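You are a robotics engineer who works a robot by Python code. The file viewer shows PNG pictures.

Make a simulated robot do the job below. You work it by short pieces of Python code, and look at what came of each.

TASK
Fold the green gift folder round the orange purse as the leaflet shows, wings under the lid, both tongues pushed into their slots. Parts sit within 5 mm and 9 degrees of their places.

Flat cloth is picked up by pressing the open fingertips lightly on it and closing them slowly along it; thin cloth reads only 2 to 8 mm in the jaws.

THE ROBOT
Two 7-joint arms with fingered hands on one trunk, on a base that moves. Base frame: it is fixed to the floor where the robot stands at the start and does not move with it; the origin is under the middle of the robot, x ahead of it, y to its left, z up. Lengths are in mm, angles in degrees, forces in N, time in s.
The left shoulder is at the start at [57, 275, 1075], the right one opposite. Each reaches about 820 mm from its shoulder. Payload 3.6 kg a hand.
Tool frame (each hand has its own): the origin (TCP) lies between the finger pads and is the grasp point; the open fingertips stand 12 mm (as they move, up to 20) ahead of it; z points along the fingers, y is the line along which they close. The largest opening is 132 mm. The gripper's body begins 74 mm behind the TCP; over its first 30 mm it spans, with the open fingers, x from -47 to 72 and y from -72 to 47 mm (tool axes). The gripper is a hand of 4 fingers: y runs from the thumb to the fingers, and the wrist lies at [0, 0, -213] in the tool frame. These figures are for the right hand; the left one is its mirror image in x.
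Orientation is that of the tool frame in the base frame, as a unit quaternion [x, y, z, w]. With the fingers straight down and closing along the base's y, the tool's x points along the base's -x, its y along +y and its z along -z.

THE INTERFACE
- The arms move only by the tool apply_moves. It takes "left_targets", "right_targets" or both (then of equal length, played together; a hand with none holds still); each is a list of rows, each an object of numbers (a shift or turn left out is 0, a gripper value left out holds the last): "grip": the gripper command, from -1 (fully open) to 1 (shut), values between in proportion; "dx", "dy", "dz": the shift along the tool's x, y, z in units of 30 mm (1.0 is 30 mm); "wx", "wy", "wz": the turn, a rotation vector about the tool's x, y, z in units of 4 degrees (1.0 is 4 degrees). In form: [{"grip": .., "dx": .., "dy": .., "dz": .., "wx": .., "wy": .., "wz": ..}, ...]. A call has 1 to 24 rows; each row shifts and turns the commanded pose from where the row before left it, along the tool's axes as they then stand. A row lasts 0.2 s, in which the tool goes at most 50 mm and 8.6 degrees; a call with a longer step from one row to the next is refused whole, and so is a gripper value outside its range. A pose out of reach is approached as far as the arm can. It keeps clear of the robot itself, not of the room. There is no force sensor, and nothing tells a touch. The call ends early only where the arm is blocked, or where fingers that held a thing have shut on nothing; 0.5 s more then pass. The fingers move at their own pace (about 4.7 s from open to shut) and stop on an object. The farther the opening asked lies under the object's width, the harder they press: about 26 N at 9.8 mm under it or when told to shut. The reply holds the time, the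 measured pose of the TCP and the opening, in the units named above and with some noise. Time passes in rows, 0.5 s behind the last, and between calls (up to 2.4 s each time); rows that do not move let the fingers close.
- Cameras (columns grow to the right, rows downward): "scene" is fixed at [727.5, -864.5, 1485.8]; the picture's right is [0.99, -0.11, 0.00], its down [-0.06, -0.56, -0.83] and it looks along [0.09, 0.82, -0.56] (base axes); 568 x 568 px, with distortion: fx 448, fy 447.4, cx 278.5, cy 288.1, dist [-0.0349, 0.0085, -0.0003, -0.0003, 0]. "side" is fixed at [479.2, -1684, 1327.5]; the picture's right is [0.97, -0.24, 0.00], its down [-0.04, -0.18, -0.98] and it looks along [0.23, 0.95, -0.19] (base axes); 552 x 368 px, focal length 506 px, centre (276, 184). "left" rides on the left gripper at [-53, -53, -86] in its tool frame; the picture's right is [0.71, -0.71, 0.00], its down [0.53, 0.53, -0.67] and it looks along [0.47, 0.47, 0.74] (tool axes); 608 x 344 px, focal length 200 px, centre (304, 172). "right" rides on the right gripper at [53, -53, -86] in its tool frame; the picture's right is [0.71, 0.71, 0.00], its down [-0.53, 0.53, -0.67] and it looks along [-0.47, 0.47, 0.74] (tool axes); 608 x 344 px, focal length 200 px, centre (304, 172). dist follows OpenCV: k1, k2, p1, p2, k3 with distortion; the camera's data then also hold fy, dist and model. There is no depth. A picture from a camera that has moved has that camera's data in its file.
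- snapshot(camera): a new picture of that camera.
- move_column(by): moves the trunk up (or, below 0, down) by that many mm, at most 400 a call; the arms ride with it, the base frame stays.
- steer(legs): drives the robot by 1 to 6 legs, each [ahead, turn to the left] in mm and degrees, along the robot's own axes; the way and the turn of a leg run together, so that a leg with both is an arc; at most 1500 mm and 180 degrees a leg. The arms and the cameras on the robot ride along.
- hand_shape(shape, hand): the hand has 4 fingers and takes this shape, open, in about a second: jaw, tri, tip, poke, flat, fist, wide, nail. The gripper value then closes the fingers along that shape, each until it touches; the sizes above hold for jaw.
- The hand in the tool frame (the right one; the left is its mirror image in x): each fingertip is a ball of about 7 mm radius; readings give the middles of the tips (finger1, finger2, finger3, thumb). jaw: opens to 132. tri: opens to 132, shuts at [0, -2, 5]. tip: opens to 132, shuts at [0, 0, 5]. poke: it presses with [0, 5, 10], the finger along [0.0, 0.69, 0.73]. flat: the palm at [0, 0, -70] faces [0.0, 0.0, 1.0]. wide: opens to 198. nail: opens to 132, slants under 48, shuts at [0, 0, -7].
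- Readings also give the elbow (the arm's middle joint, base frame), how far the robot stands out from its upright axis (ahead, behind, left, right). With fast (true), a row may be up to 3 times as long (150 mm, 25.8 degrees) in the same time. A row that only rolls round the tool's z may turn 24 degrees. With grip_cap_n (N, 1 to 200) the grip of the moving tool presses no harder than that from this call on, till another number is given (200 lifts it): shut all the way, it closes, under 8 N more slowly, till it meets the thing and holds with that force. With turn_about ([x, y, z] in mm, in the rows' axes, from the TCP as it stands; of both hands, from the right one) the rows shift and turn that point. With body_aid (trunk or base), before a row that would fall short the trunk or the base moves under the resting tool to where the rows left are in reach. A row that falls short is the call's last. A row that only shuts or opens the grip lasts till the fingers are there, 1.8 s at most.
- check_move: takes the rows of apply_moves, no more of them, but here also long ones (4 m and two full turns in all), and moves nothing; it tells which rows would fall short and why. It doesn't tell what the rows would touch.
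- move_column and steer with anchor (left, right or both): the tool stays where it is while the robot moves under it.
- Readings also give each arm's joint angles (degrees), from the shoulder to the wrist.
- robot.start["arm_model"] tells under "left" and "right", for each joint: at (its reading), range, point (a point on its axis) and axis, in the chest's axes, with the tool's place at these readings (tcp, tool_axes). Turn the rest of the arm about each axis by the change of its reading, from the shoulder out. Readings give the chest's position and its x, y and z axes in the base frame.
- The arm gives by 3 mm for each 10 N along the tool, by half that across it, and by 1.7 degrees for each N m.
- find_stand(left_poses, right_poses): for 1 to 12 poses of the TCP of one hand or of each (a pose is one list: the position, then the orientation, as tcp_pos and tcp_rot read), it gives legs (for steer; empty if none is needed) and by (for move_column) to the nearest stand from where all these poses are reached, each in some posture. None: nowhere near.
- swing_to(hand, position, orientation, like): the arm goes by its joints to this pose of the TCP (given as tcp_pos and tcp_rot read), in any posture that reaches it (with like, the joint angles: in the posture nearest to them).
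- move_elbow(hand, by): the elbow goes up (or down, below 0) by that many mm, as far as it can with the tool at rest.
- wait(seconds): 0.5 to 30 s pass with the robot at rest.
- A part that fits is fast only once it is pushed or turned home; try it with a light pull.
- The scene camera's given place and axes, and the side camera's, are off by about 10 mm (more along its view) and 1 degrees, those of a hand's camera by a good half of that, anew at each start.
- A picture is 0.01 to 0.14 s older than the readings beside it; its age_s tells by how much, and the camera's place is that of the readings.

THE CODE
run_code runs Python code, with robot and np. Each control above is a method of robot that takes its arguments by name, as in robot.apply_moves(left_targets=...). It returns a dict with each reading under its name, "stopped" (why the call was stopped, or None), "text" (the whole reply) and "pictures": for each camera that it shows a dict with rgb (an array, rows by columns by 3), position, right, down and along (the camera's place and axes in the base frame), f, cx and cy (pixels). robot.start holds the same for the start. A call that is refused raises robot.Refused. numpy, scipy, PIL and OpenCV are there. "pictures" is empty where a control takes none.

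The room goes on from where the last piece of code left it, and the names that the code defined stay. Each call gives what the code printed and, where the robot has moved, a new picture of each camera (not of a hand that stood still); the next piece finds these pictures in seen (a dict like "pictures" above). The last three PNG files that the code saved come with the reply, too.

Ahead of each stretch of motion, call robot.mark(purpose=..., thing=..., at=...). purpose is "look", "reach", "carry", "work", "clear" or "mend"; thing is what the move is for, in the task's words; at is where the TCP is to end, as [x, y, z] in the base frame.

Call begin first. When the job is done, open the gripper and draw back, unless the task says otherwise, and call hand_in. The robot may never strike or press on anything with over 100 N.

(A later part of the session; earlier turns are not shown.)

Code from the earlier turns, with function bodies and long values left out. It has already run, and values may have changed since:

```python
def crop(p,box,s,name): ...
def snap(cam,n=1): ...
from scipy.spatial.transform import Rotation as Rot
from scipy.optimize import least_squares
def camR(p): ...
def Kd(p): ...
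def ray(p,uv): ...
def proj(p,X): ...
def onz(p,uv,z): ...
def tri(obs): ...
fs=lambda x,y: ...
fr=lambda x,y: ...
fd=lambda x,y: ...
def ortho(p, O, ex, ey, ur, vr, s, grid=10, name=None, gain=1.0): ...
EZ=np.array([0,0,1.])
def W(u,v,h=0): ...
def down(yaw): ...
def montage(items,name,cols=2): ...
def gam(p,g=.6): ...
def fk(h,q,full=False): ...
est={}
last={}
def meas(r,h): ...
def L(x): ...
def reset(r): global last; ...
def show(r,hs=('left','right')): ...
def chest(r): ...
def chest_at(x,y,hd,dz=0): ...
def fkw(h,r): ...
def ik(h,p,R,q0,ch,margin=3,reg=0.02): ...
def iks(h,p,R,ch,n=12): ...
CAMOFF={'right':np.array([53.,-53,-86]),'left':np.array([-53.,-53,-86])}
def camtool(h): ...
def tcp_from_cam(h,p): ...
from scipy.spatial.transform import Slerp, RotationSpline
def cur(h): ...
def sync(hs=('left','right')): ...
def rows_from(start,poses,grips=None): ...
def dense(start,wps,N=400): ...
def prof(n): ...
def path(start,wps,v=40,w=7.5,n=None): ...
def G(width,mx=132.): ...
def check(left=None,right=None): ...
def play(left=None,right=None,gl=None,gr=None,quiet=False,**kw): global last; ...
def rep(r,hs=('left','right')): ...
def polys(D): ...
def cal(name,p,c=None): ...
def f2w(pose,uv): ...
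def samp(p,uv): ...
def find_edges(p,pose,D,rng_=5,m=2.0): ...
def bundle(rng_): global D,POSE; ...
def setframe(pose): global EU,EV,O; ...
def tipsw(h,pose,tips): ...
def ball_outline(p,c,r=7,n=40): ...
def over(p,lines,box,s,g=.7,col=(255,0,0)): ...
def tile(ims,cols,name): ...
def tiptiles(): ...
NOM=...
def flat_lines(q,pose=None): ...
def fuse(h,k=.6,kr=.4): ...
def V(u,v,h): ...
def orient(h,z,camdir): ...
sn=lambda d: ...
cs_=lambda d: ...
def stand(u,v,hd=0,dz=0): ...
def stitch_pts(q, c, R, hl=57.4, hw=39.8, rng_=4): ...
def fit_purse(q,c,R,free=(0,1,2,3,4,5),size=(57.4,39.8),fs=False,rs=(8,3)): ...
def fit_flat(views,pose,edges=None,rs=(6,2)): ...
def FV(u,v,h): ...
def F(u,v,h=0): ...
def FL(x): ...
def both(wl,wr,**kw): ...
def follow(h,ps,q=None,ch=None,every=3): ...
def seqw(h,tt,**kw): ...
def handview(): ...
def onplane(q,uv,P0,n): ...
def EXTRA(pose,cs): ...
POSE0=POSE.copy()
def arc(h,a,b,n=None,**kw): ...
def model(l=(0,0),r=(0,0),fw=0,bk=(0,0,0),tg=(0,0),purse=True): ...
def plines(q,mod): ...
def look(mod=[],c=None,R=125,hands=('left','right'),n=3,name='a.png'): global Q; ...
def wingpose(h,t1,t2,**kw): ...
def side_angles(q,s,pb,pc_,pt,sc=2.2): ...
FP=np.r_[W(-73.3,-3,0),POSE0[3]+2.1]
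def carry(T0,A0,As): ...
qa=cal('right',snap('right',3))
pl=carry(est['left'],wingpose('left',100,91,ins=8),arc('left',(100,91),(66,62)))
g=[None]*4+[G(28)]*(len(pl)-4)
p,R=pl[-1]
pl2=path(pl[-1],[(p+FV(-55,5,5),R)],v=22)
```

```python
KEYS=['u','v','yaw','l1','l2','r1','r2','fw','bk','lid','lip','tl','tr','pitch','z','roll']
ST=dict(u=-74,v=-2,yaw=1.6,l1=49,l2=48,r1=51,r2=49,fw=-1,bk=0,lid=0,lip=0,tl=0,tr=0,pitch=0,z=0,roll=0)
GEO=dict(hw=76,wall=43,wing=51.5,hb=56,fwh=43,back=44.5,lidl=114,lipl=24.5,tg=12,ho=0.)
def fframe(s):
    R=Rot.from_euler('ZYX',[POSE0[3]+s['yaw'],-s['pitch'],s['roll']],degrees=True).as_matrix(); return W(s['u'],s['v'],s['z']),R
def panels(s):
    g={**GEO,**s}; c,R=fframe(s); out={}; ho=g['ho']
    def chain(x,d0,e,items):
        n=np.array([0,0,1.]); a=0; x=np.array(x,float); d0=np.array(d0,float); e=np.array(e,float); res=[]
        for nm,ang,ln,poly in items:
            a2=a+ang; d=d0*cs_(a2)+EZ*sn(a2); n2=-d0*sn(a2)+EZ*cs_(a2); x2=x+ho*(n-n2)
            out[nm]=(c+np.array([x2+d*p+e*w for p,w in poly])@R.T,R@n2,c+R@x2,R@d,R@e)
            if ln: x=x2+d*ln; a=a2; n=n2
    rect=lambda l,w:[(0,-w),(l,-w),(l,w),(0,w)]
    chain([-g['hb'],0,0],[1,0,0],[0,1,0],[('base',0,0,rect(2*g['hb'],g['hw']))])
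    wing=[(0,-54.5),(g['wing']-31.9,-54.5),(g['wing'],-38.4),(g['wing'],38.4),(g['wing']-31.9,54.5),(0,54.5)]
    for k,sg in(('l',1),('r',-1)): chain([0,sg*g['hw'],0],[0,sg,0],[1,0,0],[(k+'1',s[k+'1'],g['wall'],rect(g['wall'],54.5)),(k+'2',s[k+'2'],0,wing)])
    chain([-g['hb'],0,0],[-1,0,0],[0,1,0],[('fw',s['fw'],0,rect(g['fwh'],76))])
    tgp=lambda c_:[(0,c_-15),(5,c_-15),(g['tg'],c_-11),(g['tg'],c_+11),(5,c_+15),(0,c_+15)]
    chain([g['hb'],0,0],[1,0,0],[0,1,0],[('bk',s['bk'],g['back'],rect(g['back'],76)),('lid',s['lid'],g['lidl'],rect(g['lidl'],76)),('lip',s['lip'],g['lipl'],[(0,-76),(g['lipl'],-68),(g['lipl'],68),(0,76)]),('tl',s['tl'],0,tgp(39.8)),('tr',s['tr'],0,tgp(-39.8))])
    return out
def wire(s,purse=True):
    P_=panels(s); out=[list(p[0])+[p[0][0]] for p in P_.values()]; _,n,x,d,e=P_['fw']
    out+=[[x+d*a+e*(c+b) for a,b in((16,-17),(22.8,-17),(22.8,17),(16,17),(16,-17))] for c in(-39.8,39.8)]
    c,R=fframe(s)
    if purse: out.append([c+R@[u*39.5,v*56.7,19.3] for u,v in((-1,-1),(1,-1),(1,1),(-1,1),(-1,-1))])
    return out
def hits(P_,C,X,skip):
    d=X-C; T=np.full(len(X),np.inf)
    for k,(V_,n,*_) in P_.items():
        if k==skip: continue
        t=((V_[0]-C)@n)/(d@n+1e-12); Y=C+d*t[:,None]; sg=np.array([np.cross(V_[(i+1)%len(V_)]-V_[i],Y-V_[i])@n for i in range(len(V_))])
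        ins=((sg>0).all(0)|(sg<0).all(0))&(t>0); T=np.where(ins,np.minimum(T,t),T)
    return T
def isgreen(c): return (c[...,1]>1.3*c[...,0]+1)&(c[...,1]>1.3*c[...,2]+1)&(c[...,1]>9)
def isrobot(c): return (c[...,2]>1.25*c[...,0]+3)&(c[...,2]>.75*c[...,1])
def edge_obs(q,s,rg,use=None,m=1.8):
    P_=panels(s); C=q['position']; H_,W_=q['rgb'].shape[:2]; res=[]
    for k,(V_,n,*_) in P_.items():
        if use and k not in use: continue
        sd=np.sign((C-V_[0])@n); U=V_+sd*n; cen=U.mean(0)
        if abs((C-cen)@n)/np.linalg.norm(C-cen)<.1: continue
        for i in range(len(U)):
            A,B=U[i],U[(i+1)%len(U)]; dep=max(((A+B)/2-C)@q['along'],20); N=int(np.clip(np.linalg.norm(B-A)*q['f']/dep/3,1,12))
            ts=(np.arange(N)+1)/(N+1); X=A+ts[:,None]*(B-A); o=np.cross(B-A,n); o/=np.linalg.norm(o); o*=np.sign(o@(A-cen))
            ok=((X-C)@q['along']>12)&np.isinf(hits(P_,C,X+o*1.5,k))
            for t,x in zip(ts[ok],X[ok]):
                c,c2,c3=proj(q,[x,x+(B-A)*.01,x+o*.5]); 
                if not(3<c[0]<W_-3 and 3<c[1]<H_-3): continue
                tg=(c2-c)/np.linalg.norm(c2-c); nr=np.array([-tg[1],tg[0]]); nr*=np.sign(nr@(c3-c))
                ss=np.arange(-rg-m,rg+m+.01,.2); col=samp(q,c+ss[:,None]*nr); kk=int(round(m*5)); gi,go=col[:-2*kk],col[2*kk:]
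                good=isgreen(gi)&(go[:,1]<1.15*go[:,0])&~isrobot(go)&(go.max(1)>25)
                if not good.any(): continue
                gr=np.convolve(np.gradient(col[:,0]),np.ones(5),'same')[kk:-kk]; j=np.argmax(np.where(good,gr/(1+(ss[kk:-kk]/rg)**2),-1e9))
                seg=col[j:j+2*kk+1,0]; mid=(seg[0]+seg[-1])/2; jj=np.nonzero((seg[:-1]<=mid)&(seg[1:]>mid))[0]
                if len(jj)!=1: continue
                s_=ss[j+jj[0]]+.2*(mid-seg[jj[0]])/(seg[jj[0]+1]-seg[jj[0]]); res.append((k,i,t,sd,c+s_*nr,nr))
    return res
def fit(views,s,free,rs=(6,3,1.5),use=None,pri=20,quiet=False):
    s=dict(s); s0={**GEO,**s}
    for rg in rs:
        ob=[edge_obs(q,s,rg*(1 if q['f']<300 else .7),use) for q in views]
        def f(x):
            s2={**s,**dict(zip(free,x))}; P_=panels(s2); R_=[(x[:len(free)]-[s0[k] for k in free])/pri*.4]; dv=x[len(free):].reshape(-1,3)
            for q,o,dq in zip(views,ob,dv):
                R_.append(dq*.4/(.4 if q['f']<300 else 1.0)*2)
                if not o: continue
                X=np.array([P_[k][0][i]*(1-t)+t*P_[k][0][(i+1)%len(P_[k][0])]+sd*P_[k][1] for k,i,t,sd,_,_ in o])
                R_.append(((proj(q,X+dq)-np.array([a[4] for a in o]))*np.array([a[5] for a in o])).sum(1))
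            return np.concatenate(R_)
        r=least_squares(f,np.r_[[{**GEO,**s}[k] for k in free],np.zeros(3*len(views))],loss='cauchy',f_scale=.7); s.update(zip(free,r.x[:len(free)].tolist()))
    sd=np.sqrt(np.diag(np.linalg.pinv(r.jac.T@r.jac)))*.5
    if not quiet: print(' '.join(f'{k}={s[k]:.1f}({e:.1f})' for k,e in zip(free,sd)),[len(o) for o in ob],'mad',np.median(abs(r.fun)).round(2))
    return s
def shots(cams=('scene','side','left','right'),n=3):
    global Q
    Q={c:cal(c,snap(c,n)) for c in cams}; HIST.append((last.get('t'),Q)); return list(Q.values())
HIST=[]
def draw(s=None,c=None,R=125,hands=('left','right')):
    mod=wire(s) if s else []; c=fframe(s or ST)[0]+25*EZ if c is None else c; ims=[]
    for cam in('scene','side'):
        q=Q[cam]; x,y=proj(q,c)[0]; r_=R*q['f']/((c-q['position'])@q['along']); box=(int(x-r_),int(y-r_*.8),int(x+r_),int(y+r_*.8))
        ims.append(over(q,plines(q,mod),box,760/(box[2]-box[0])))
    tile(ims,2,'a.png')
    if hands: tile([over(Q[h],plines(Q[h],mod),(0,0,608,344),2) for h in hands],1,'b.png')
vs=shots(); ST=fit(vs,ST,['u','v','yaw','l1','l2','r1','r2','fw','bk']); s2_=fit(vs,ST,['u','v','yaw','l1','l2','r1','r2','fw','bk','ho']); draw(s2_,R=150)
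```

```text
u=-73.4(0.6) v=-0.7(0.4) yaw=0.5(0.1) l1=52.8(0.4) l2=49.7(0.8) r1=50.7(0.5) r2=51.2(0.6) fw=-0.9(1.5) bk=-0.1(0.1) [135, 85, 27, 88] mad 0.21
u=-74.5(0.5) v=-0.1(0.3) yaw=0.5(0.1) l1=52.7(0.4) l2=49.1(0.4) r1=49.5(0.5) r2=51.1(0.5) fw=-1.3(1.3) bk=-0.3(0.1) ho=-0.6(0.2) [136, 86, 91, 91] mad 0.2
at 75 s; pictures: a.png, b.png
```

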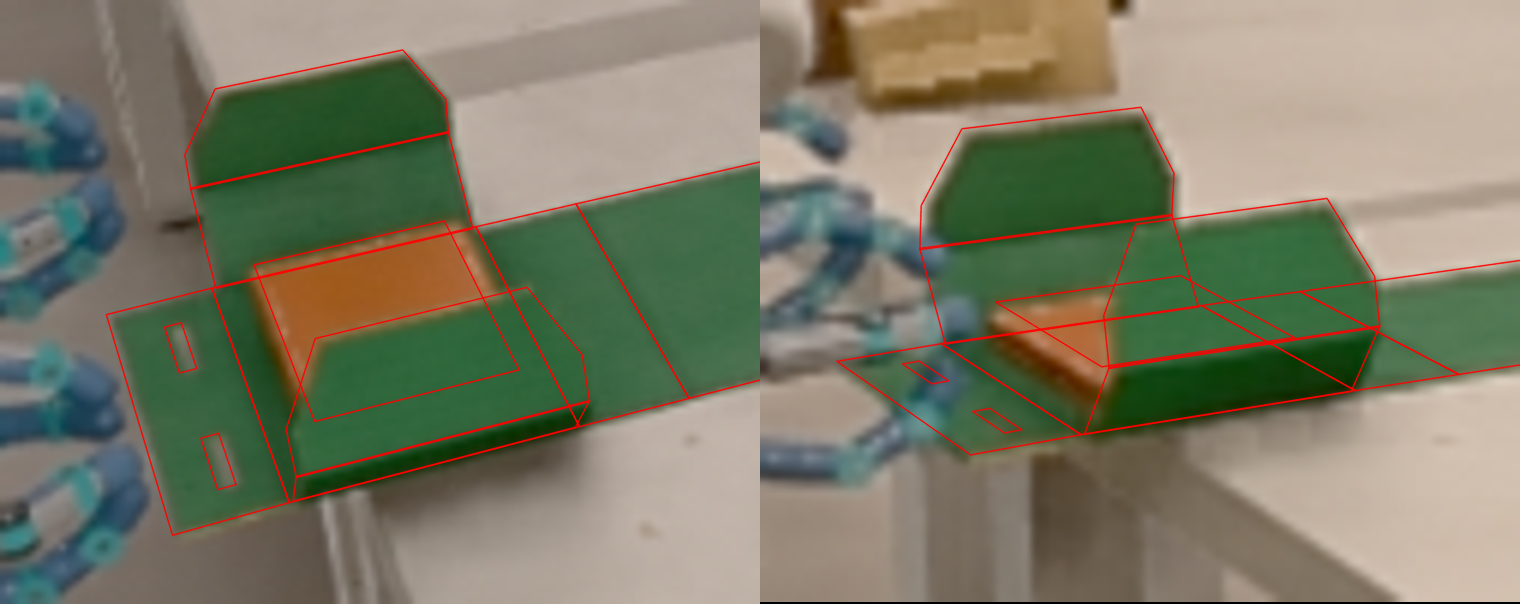

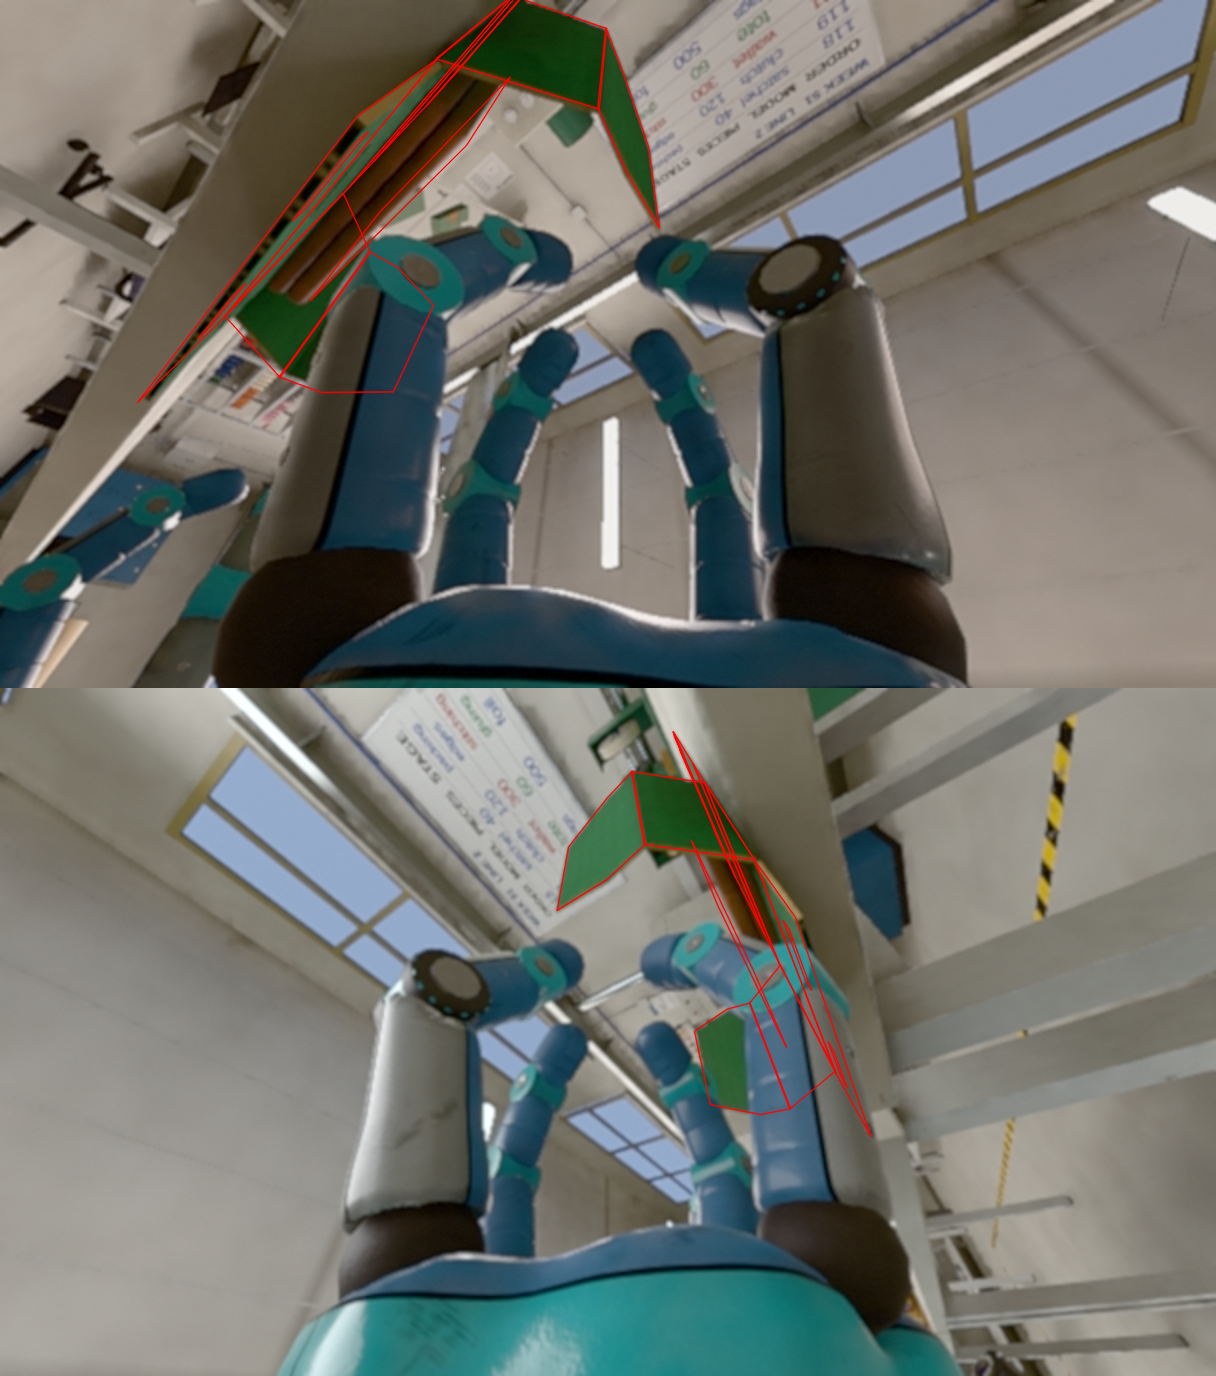

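```python
GEO['ho']=-.6; ST={k:v for k,v in s2_.items() if k!='ho'}; ST['bk']=0
def setFP():
    global FP
    FP=np.r_[W(ST['u'],ST['v'],0),POSE0[3]+ST['yaw']]
setFP()
RA=orient('left',FV(sn(33),0,-cs_(33)),FV(0,1,0)); RB=orient('right',FV(1,0,0),FV(0,-1,0))
def fwpose(t,d=31,off=11.5,v=-5): return (F(-56-d*cs_(t)-off*sn(t)-5,v,d*sn(t)-off*cs_(t)),RB)
fuse('left',.4);fuse('right',.4)
mid=Slerp([0,1],Rot.concatenate([est['left'][1],RA]))
wl=[(F(-85,45,115),mid(.45)),(F(-20,-8,105),mid(.9)),(F(22,-14,60),RA)]
wr=[(F(-135,-62,15),Slerp([0,1],Rot.concatenate([est['right'][1],RB]))(.5)),(F(-122,-30,-22),RB),(fwpose(0)[0]+FV(0,0,-11),RB)]
pl,pr=both(wl,wr); print(len(pl))
# coarse hand model for clearance tests
def finger_pts(r,z):
    B=np.array([35.,-72]); T=np.array([r,z]); Ls=(43,29,15.)
    def end(x): a=np.cumsum([x[0],-x[1],-.6*x[1]]); return B+np.cumsum(np.c_[np.sin(a),np.cos(a)]*np.array(Ls)[:,None],0)
    x=least_squares(lambda x:np.r_[end(x)[-1]-T,.01*(x[1]-.5)],[.3,.5]).x; J=np.vstack([B,end(x)]); J[-1]=T
    return np.vstack([np.linspace(a,b,7) for a,b in zip(J[:-1],J[1:])])
def hand_spheres(h,tips):
    out=[]
    for t in tips:
        r=np.hypot(t[0],t[1]); k=len(out)//21; d=(NOM[h][k,:2]/72.3); r=np.dot(t[:2],d)
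        out+=[(*(d*a),b,7.5) for a,b in finger_pts(r,t[2])]
    out+=[(x,y,z,16) for x,y in((30,0),(-30,0),(0,30),(0,-30),(18,18),(-18,18),(18,-18),(-18,-18),(0,0)) for z in(-86,-100)]+[(0,0,-130,36),(0,0,-165,36),(0,0,-213,55),(*(CAMOFF[h]*[1.03,1.03,1.08]),20)]
    return np.array(out)
def jawtips(h,w): return NOM[h]*[(w/2+7)/72.3,(w/2+7)/72.3,1]
def wsph(sp,T): return np.c_[T[0]+T[1].apply(sp[:,:3]),sp[:,3]]
def pdist(X,V_,n):
    d=(X-V_[0])@n; Y=X-d[:,None]*n; sg=np.array([np.cross(V_[(i+1)%len(V_)]-V_[i],Y-V_[i])@n for i in range(len(V_))]); ins=(sg>0).all(0)|(sg<0).all(0)
    e=[]
    for i in range(len(V_)):
        A,B=V_[i],V_[(i+1)%len(V_)]; t=np.clip((X-A)@(B-A)/((B-A)@(B-A)),0,1); e.append(np.linalg.norm(X-A-t[:,None]*(B-A),axis=1))
    return np.where(ins,abs(d),np.min(e,0))
def clear(pl=None,pr=None,tl=None,tr=None,s=None,lim=6):
    n=len(pl or pr); ps={'left':pl or [est['left']]*n,'right':pr or [est['right']]*n}
    sp={'left':hand_spheres('left',last['left_fingertips'] if tl is None else tl),'right':hand_spheres('right',last['right_fingertips'] if tr is None else tr)}
    for i in range(n):
        P_=panels(s[i] if isinstance(s,list) else (s or ST)); X={h:wsph(sp[h],ps[h][i]) for h in ps}; msg=[]
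        for h,x in X.items():
            for k,(V_,nn,*_) in P_.items():
                d=pdist(x[:,:3],V_,nn)-x[:,3]-1
                if d.min()<lim: msg.append(f'{h[0]}[{d.argmin()}]-{k}:{d.min():.0f}')
            l=L(x[:,:3]); d=np.hypot(np.clip(-101.5-l[:,0],0,None),np.clip(l[:,2]+1,0,None)+np.clip(-36-l[:,2],0,None))-x[:,3]
            if d.min()<lim: msg.append(f'{h[0]}[{d.argmin()}]-table:{d.min():.0f}')
        d=np.linalg.norm(X['left'][:,None,:3]-X['right'][None,:,:3],axis=2)-X['left'][:,None,3]-X['right'][None,:,3]
        if d.min()<lim+6: msg.append(f'hands{np.unravel_index(d.argmin(),d.shape)}:{d.min():.0f}'.replace('np.int64',''))
        if msg: print(i,' '.join(msg))
clear(pl,pr,tr=jawtips('right',2)); check(pl,pr)
TA=(F(26,-14,19.3+7+5*cs_(33)+14.6*sn(33)-1.5),RA)
ts=np.linspace(0,122,12)
clear([TA]*12,[fwpose(t) for t in ts],tr=jawtips('right',2),s=[{**ST,'fw':t} for t in ts]); check(pl[::-3][::-1]+[TA]*12,pr[::-3][::-1]+[fwpose(t) for t in ts])
```

```text
14
11 r[57]-fw:3
12 r[76]-fw:-1
13 r[75]-fw:-3
every row is in reach
left fingertips at the last pose, as now bent (base frame): [[573.0, 40.0, 898.0], [582.0, 12.0, 898.0], [606.0, 20.0, 915.0], [596.0, 49.0, 915.0]]
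right fingertips at the last pose, as now bent (base frame): [[486.0, -11.0, 813.0], [476.0, 16.0, 813.0], [476.0, 17.0, 842.0], [486.0, -11.0, 842.0]]
0 r[58]-fw:-8
1 r[76]-fw:-8
2 r[57]-fw:-6
3 r[57]-fw:-3
4 r[83]-fw:-1
5 r[83]-fw:0
6 r[83]-fw:1
7 r[83]-fw:2
8 r[83]-fw:3
9 r[20]-fw:3
10 r[20]-fw:2
11 r[20]-fw:1
every row is in reach
left fingertips at the last pose, as now bent (base frame): [[576.0, 42.0, 876.0], [586.0, 14.0, 876.0], [610.0, 22.0, 892.0], [600.0, 50.0, 892.0]]
right fingertips at the last pose, as now bent (base frame): [[521.0, 1.0, 868.0], [512.0, 28.0, 868.0], [512.0, 29.0, 897.0], [521.0, 1.0, 897.0]]
at 75 s; pictures: scene, side
```

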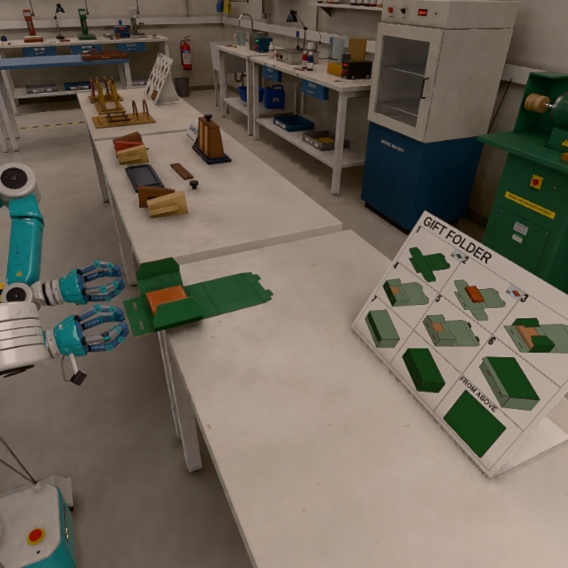

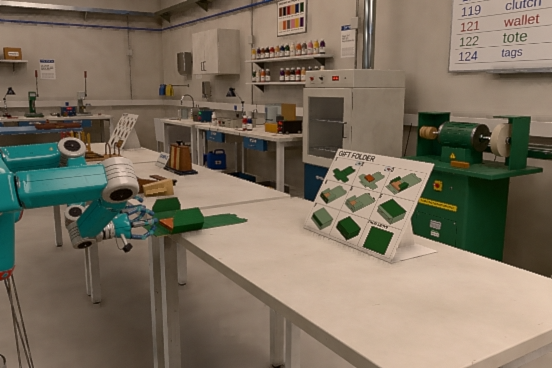

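```python
def fwp(t): return fwpose(t,d=np.interp(t,[0,45,122],[33,34,28]),off=np.interp(t,[0,22,45,90,122],[19,17,12,8,10.2]))
wr[-1]=(fwp(0)[0]+FV(0,0,-8),RB); wr[-2]=(F(-122,-30,-25),RB)
pl,pr=both(wl,wr)
robot.mark(purpose='reach',thing='front wall with the slots',at=fwp(0)[0].tolist())
play(pl,pr,gr=1); vs=shots(); ST=fit(vs,ST,['u','v','yaw','l1','l2','r1','r2','fw']); draw(ST,R=150)
def purse_rel(q):
    c0,R=fframe(ST); c,Rr,sz,n,e=fit_purse(q,c0+[0,0,19.3],down(POSE0[3]+ST['yaw']-90),free=(0,1,5),size=(56.7,39.5),rs=(12,6,3)); print('purse on base',R.T@(c-c0),np.degrees((down(POSE0[3]+ST['yaw']-90).inv()*Rr).as_rotvec())[2].round(1),n,round(e,2))
purse_rel(Q['left'])
```

```text
t 78.4 chest [-31.6, -164.0, 1053.5] ["left joints allow a turn about the tool's z of: [100.0, -240.0]", "right joints allow a turn about the tool's z of: [230.0, -30.0]"]
  left uvh [-51.24 -11.78  59.47] err [ 1.13  2.13 -0.53] rot err [-0.1   0.11 -0.06] w 28.2 q [110.7, 14.2, -102.3, 50.7, 91.4, -59.3, -70.6] 
    tips [[-21.6, -0.2, 4.7], [0.2, 20.6, 5.0], [20.7, -0.4, 4.9], [-0.3, -20.6, 5.0]]
  right uvh [-168.17   -5.23  -28.38] err [ 0.27  0.71 -1.38] rot err [-0.04  0.05  0.28] w 0.1 q [95.8, 7.0, -121.1, 91.5, 6.8, -99.9, 4.1] 
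    tips [[6.3, 0.5, 5.8], [-0.2, 7.9, 5.2], [-7.6, 0.4, 6.4], [-0.1, -7.1, 5.8]]
u=-73.3(0.3) v=1.4(0.2) yaw=0.4(0.1) l1=52.0(0.7) l2=49.6(1.9) r1=51.2(0.5) r2=48.6(0.4) fw=-0.9(0.3) [105, 82, 82, 30] mad 0.14
purse on base [ 1.29  0.72 19.3 ] 0.9 97 0.94
at 78 s; pictures: scene, right, left, side, a.png, b.png
```

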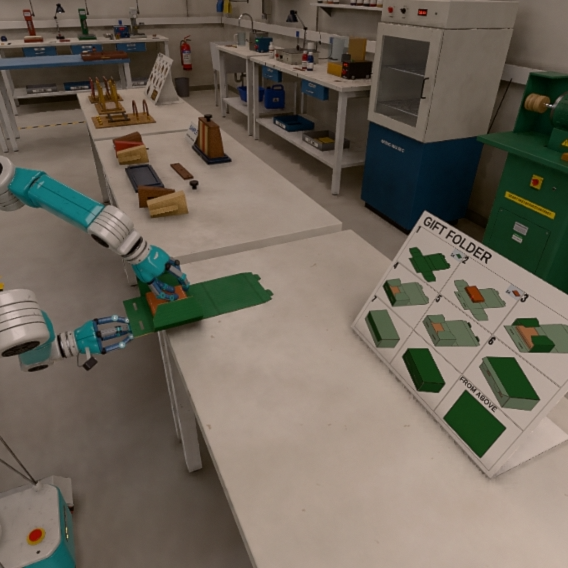

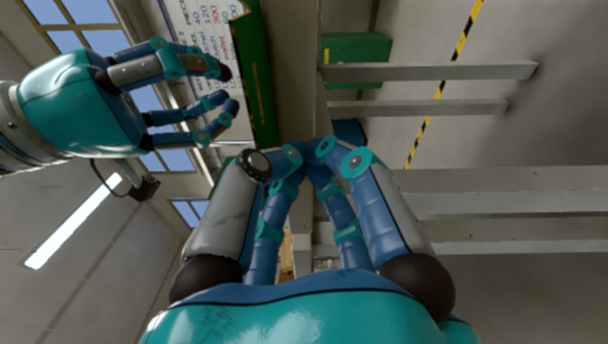

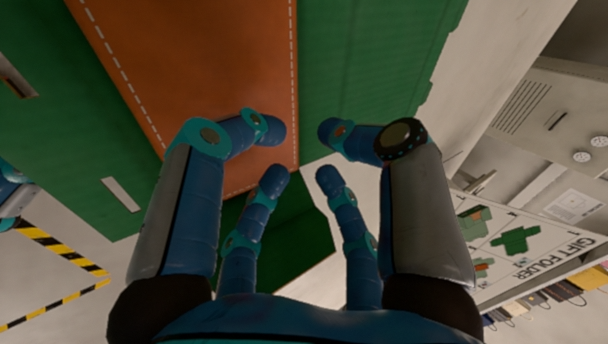

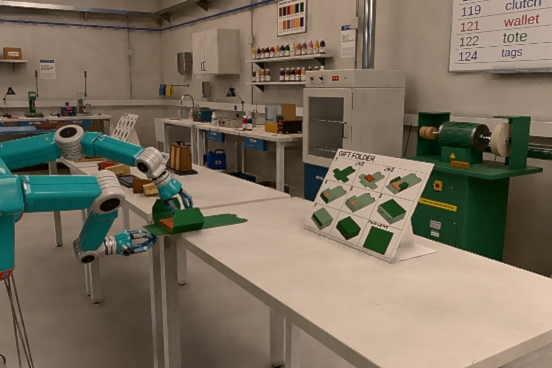

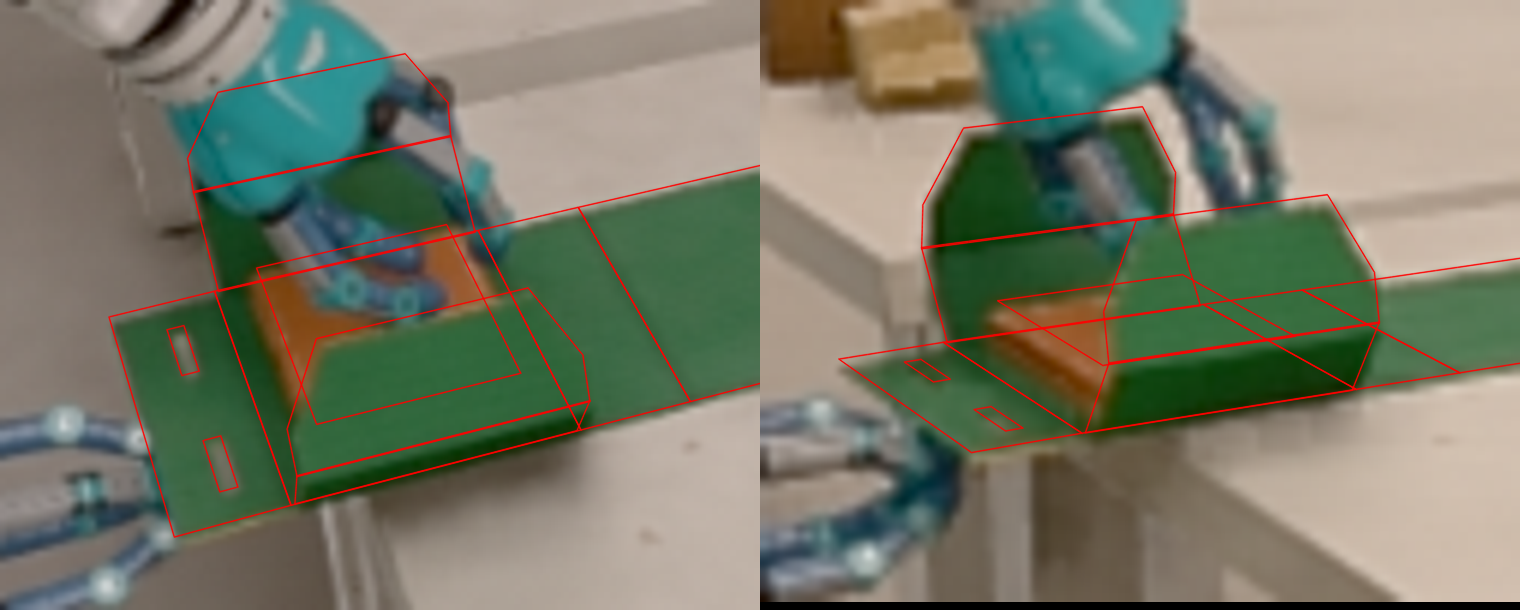

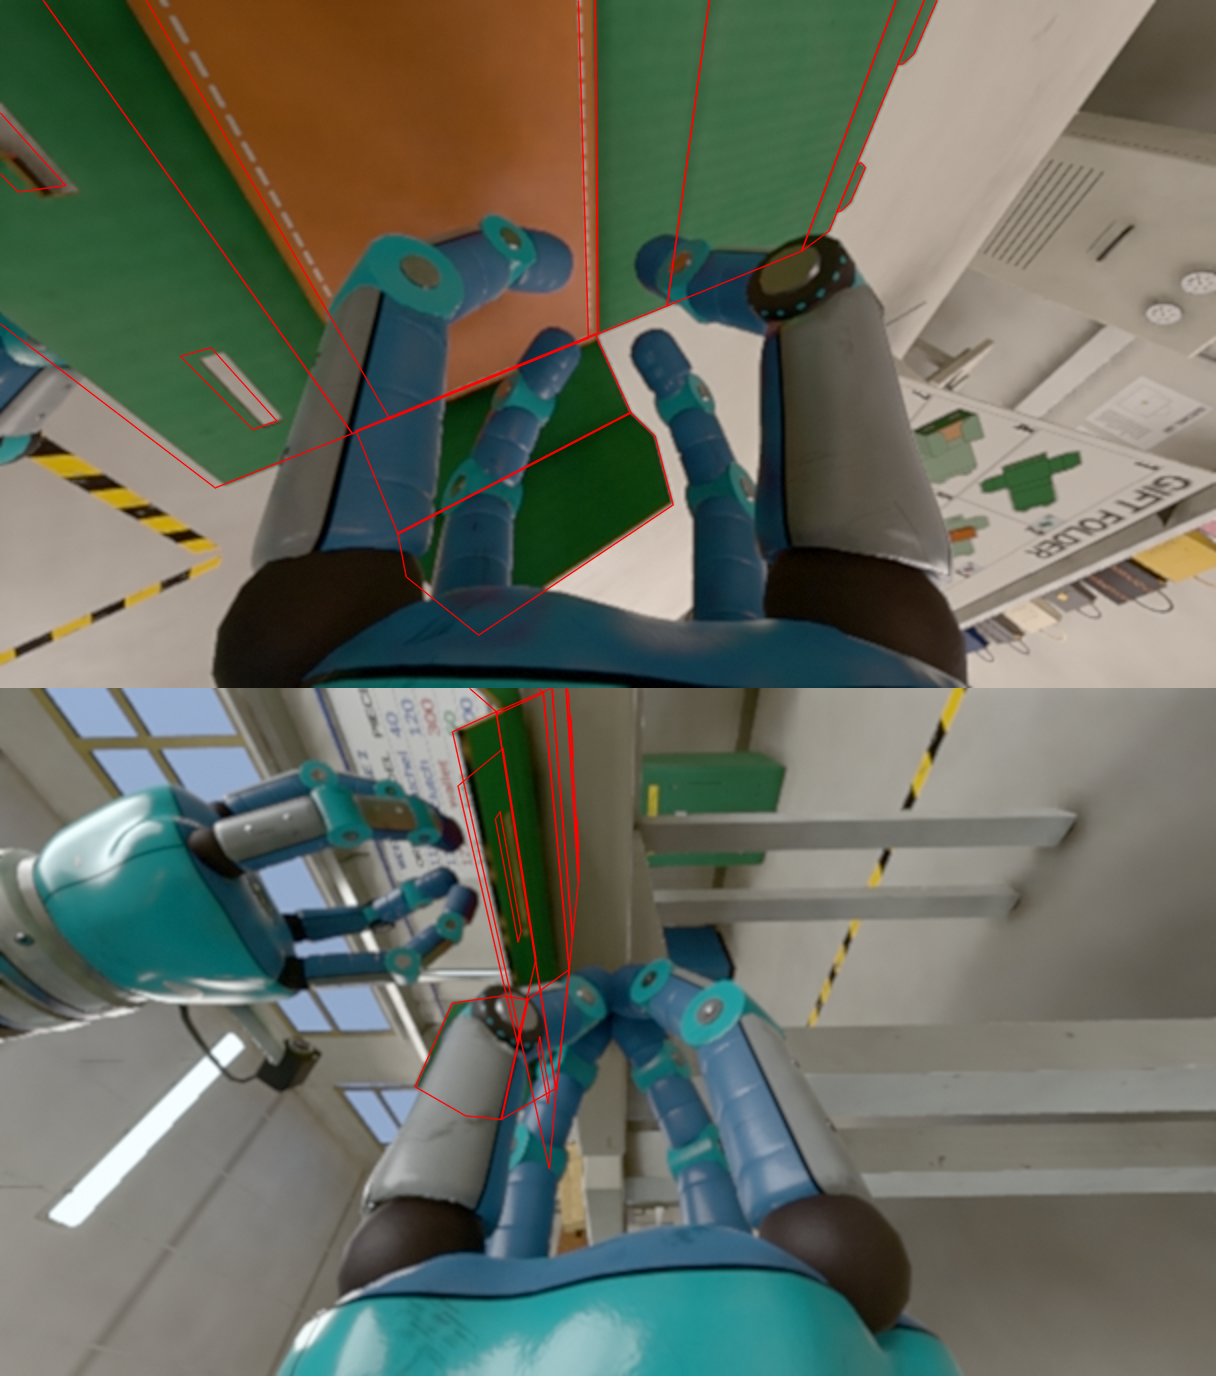

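```python
setFP(); fuse('left',.4); fuse('right',.4)
TA=(F(26,-14,35.3),RA)
robot.mark(purpose='work',thing='front wall with the slots',at=fwp(120)[0].tolist())
pl=path(est['left'],[TA],v=9); play(pl)
pr=[fwp(t) for t in np.r_[0,120*prof(11)]]
play(None,pr); vs=shots(); ST=fit(vs,{**ST,'fw':118},['u','v','yaw','l1','l2','r1','r2','fw']); draw(ST,R=130)
```

```text
t 79.7 chest [-31.7, -164.0, 1053.5] ["left joints allow a turn about the tool's z of: [100.0, -240.0]"]
  left uvh [-47.76 -12.57  35.58] err [-0.54 -0.13  0.28] rot err [-0.12 -0.   -0.05] w 28.4 q [109.0, 12.3, -104.8, 48.7, 91.7, -56.7, -70.3] 
    tips [[-19.6, -0.2, 5.4], [0.2, 19.4, 5.0], [20.7, -0.4, 4.9], [-0.3, -20.6, 5.0]]
t 82.6 chest [-30.3, -165.7, 1052.5] ["right joints allow a turn about the tool's z of: [240.0, -40.0]"]
  right uvh [-130.83   -4.19   30.1 ] err [-1.92 -0.23  0.68] rot err [ 0.01 -0.03  0.21] w 1.6 q [102.2, 12.1, -117.4, 91.9, 9.5, -93.3, 0.3] 
    tips [[4.9, 0.5, 5.1], [0.0, 6.9, 4.9], [-6.1, -0.1, 5.1], [-0.4, -5.9, 4.3]]
u=-60.1(0.5) v=-0.0(0.7) yaw=-1.1(0.1) l1=57.3(3.9) l2=44.5(3.8) r1=48.1(1.8) r2=53.8(0.9) fw=84.1(70.1) [100, 70, 46, 8] mad 0.19
at 83 s; pictures: scene, right, left, side, a.png, b.png
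```

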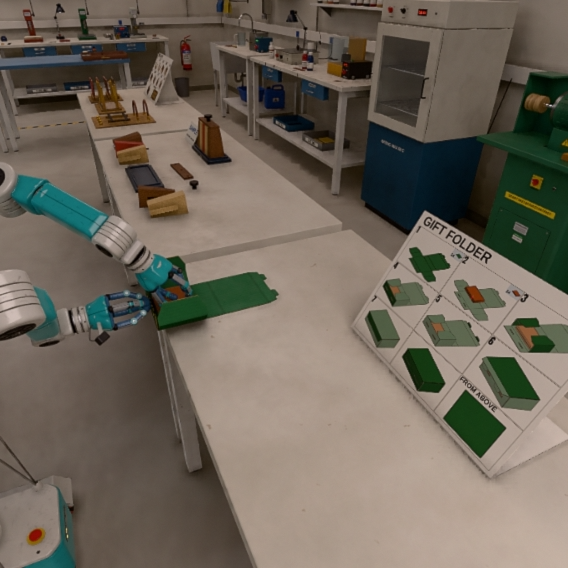

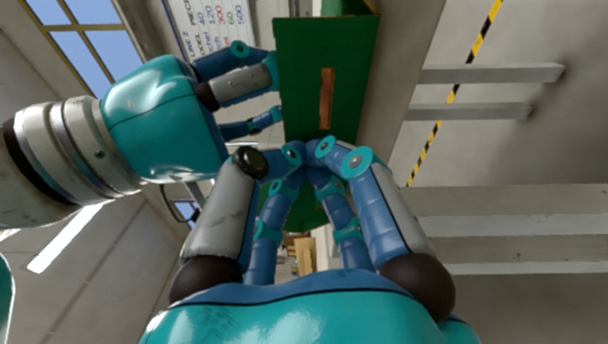

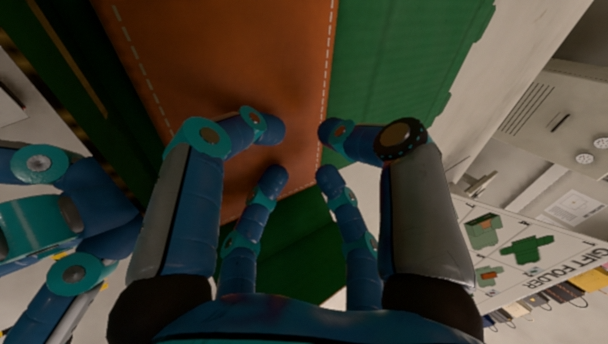

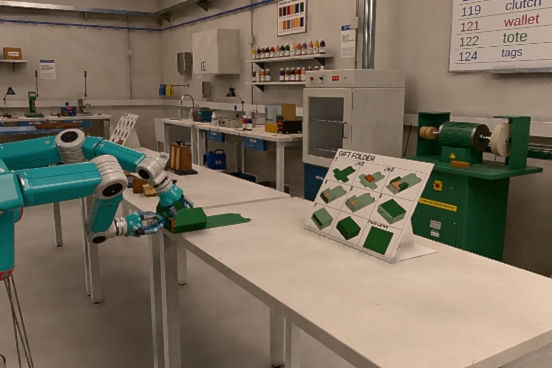

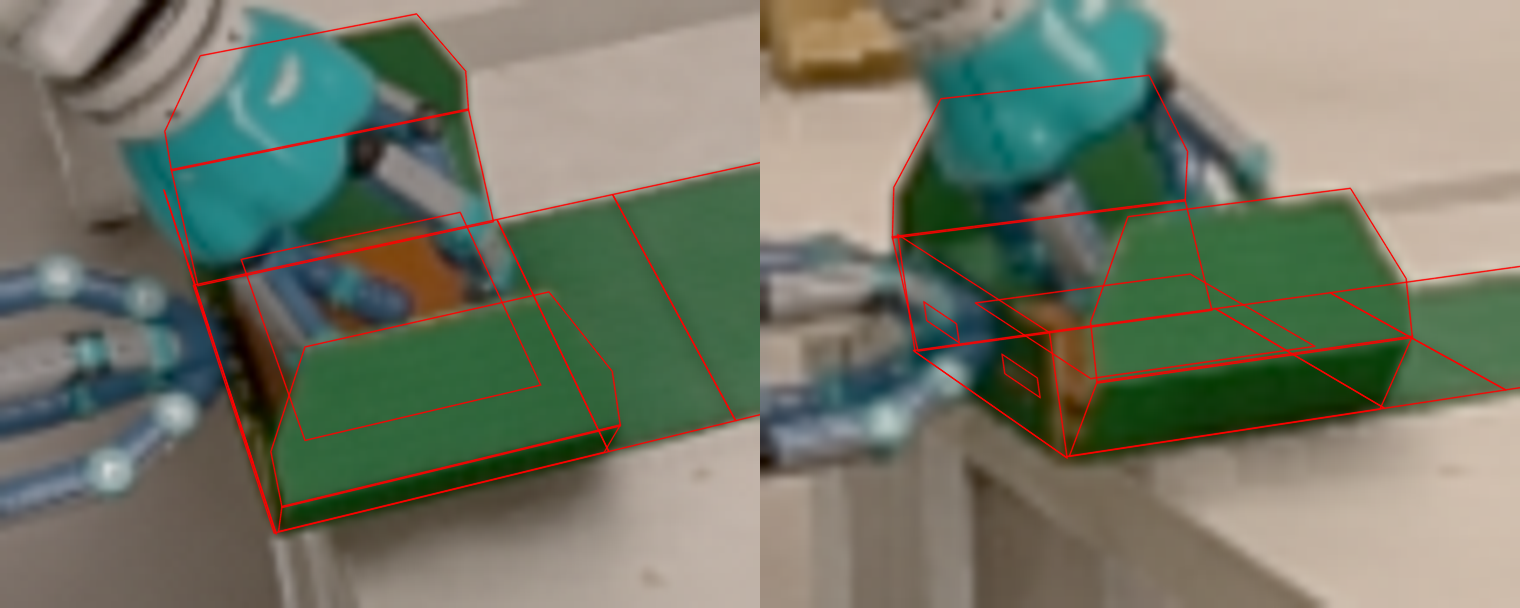

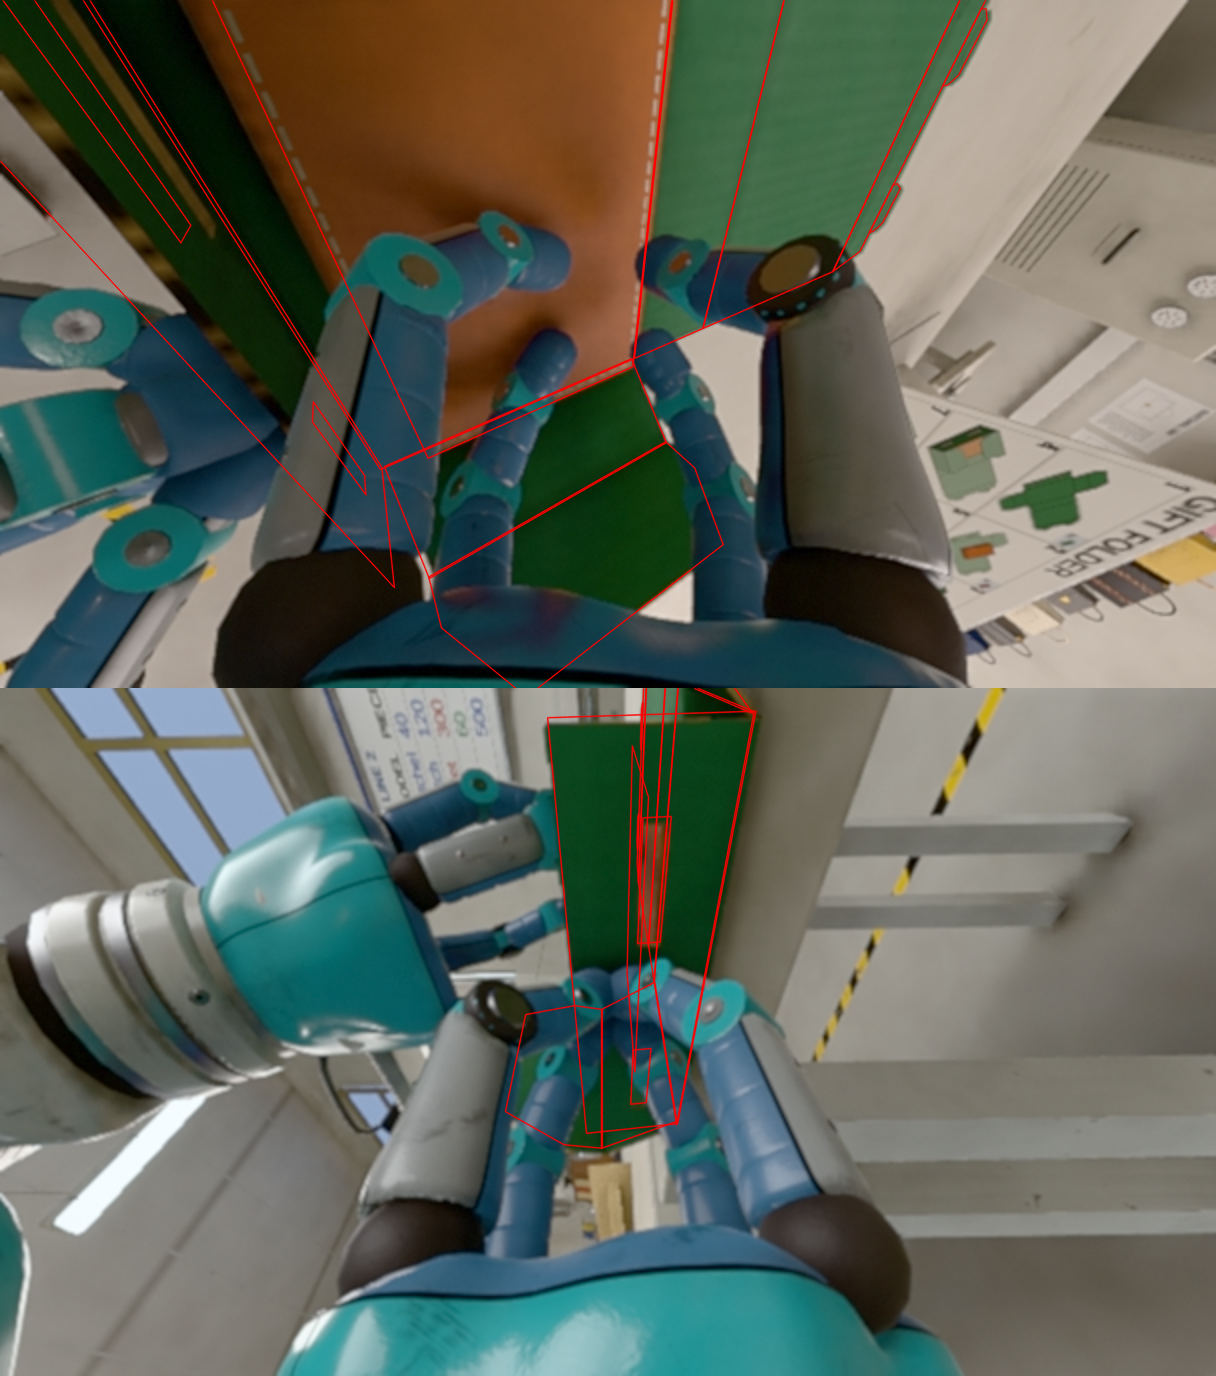

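```python
ST.update(l1=52,l2=49.5,r1=50.5,r2=50,fw=90); setFP(); purse_rel(Q['left'])
p,R=est['left']; play([(p-[0,0,1.7],R),(p-[0,0,3.3],R)])
pr=[fwp(t) for t in 92+(121-92)*prof(4)]
play(None,pr); vs=shots(); ST=fit(vs,{**ST,'fw':116},['u','v','yaw','fw']); draw(ST,R=130); purse_rel(Q['left']); rep(last,['left'])
```

```text
purse on base [-0.43  3.72 19.3 ] 2.0 65 1.25
t 83.5 chest [-30.7, -165.6, 1052.6] ["left joints allow a turn about the tool's z of: [100.0, -240.0]"]
  left uvh [-48.63 -12.04  35.88] err [-1.42  0.4   3.88] rot err [-0.05 -0.11 -0.04] w 28.4 q [109.0, 12.3, -104.7, 48.6, 91.6, -56.8, -70.4] 
    tips [[-19.7, 0.0, 5.0], [0.3, 20.1, 4.5], [20.7, -0.4, 4.9], [-0.3, -20.6, 5.0]]
t 84.8 chest [-30.5, -165.8, 1052.6] ["right joints allow a turn about the tool's z of: [240.0, -40.0]"]
  right uvh [-118.96   -3.61   28.81] err [-3.53  0.39 -0.47] rot err [-0.05 -0.02  0.39] w 3.1 q [101.7, 12.1, -117.5, 89.2, 9.0, -90.7, -0.1] 
    tips [[5.9, 0.0, 4.8], [0.0, 6.9, 4.9], [-7.1, -0.7, 6.4], [-0.7, -8.1, 5.2]]
u=-56.1(0.4) v=0.6(0.5) yaw=-1.3(0.1) fw=105.0(1.8) [104, 70, 51, 12] mad 0.17
purse on base [-2.17  1.18 19.3 ] -0.2 57 0.2
t 84.8 chest [-30.5, -165.8, 1052.6] ["right joints allow a turn about the tool's z of: [240.0, -40.0]"]
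  left uvh [-46.26 -13.51  36.21] err [ 0.96 -1.07  4.21] rot err [-0.18 -0.18 -0.07] w 28.1 q [108.9, 12.1, -104.6, 48.1, 91.6, -56.8, -70.8] 
    tips [[-19.7, 0.0, 5.0], [0.3, 20.1, 4.5], [20.7, -0.4, 4.9], [-0.3, -20.6, 5.0]]
at 85 s; pictures: scene, right, side, a.png, b.png
```

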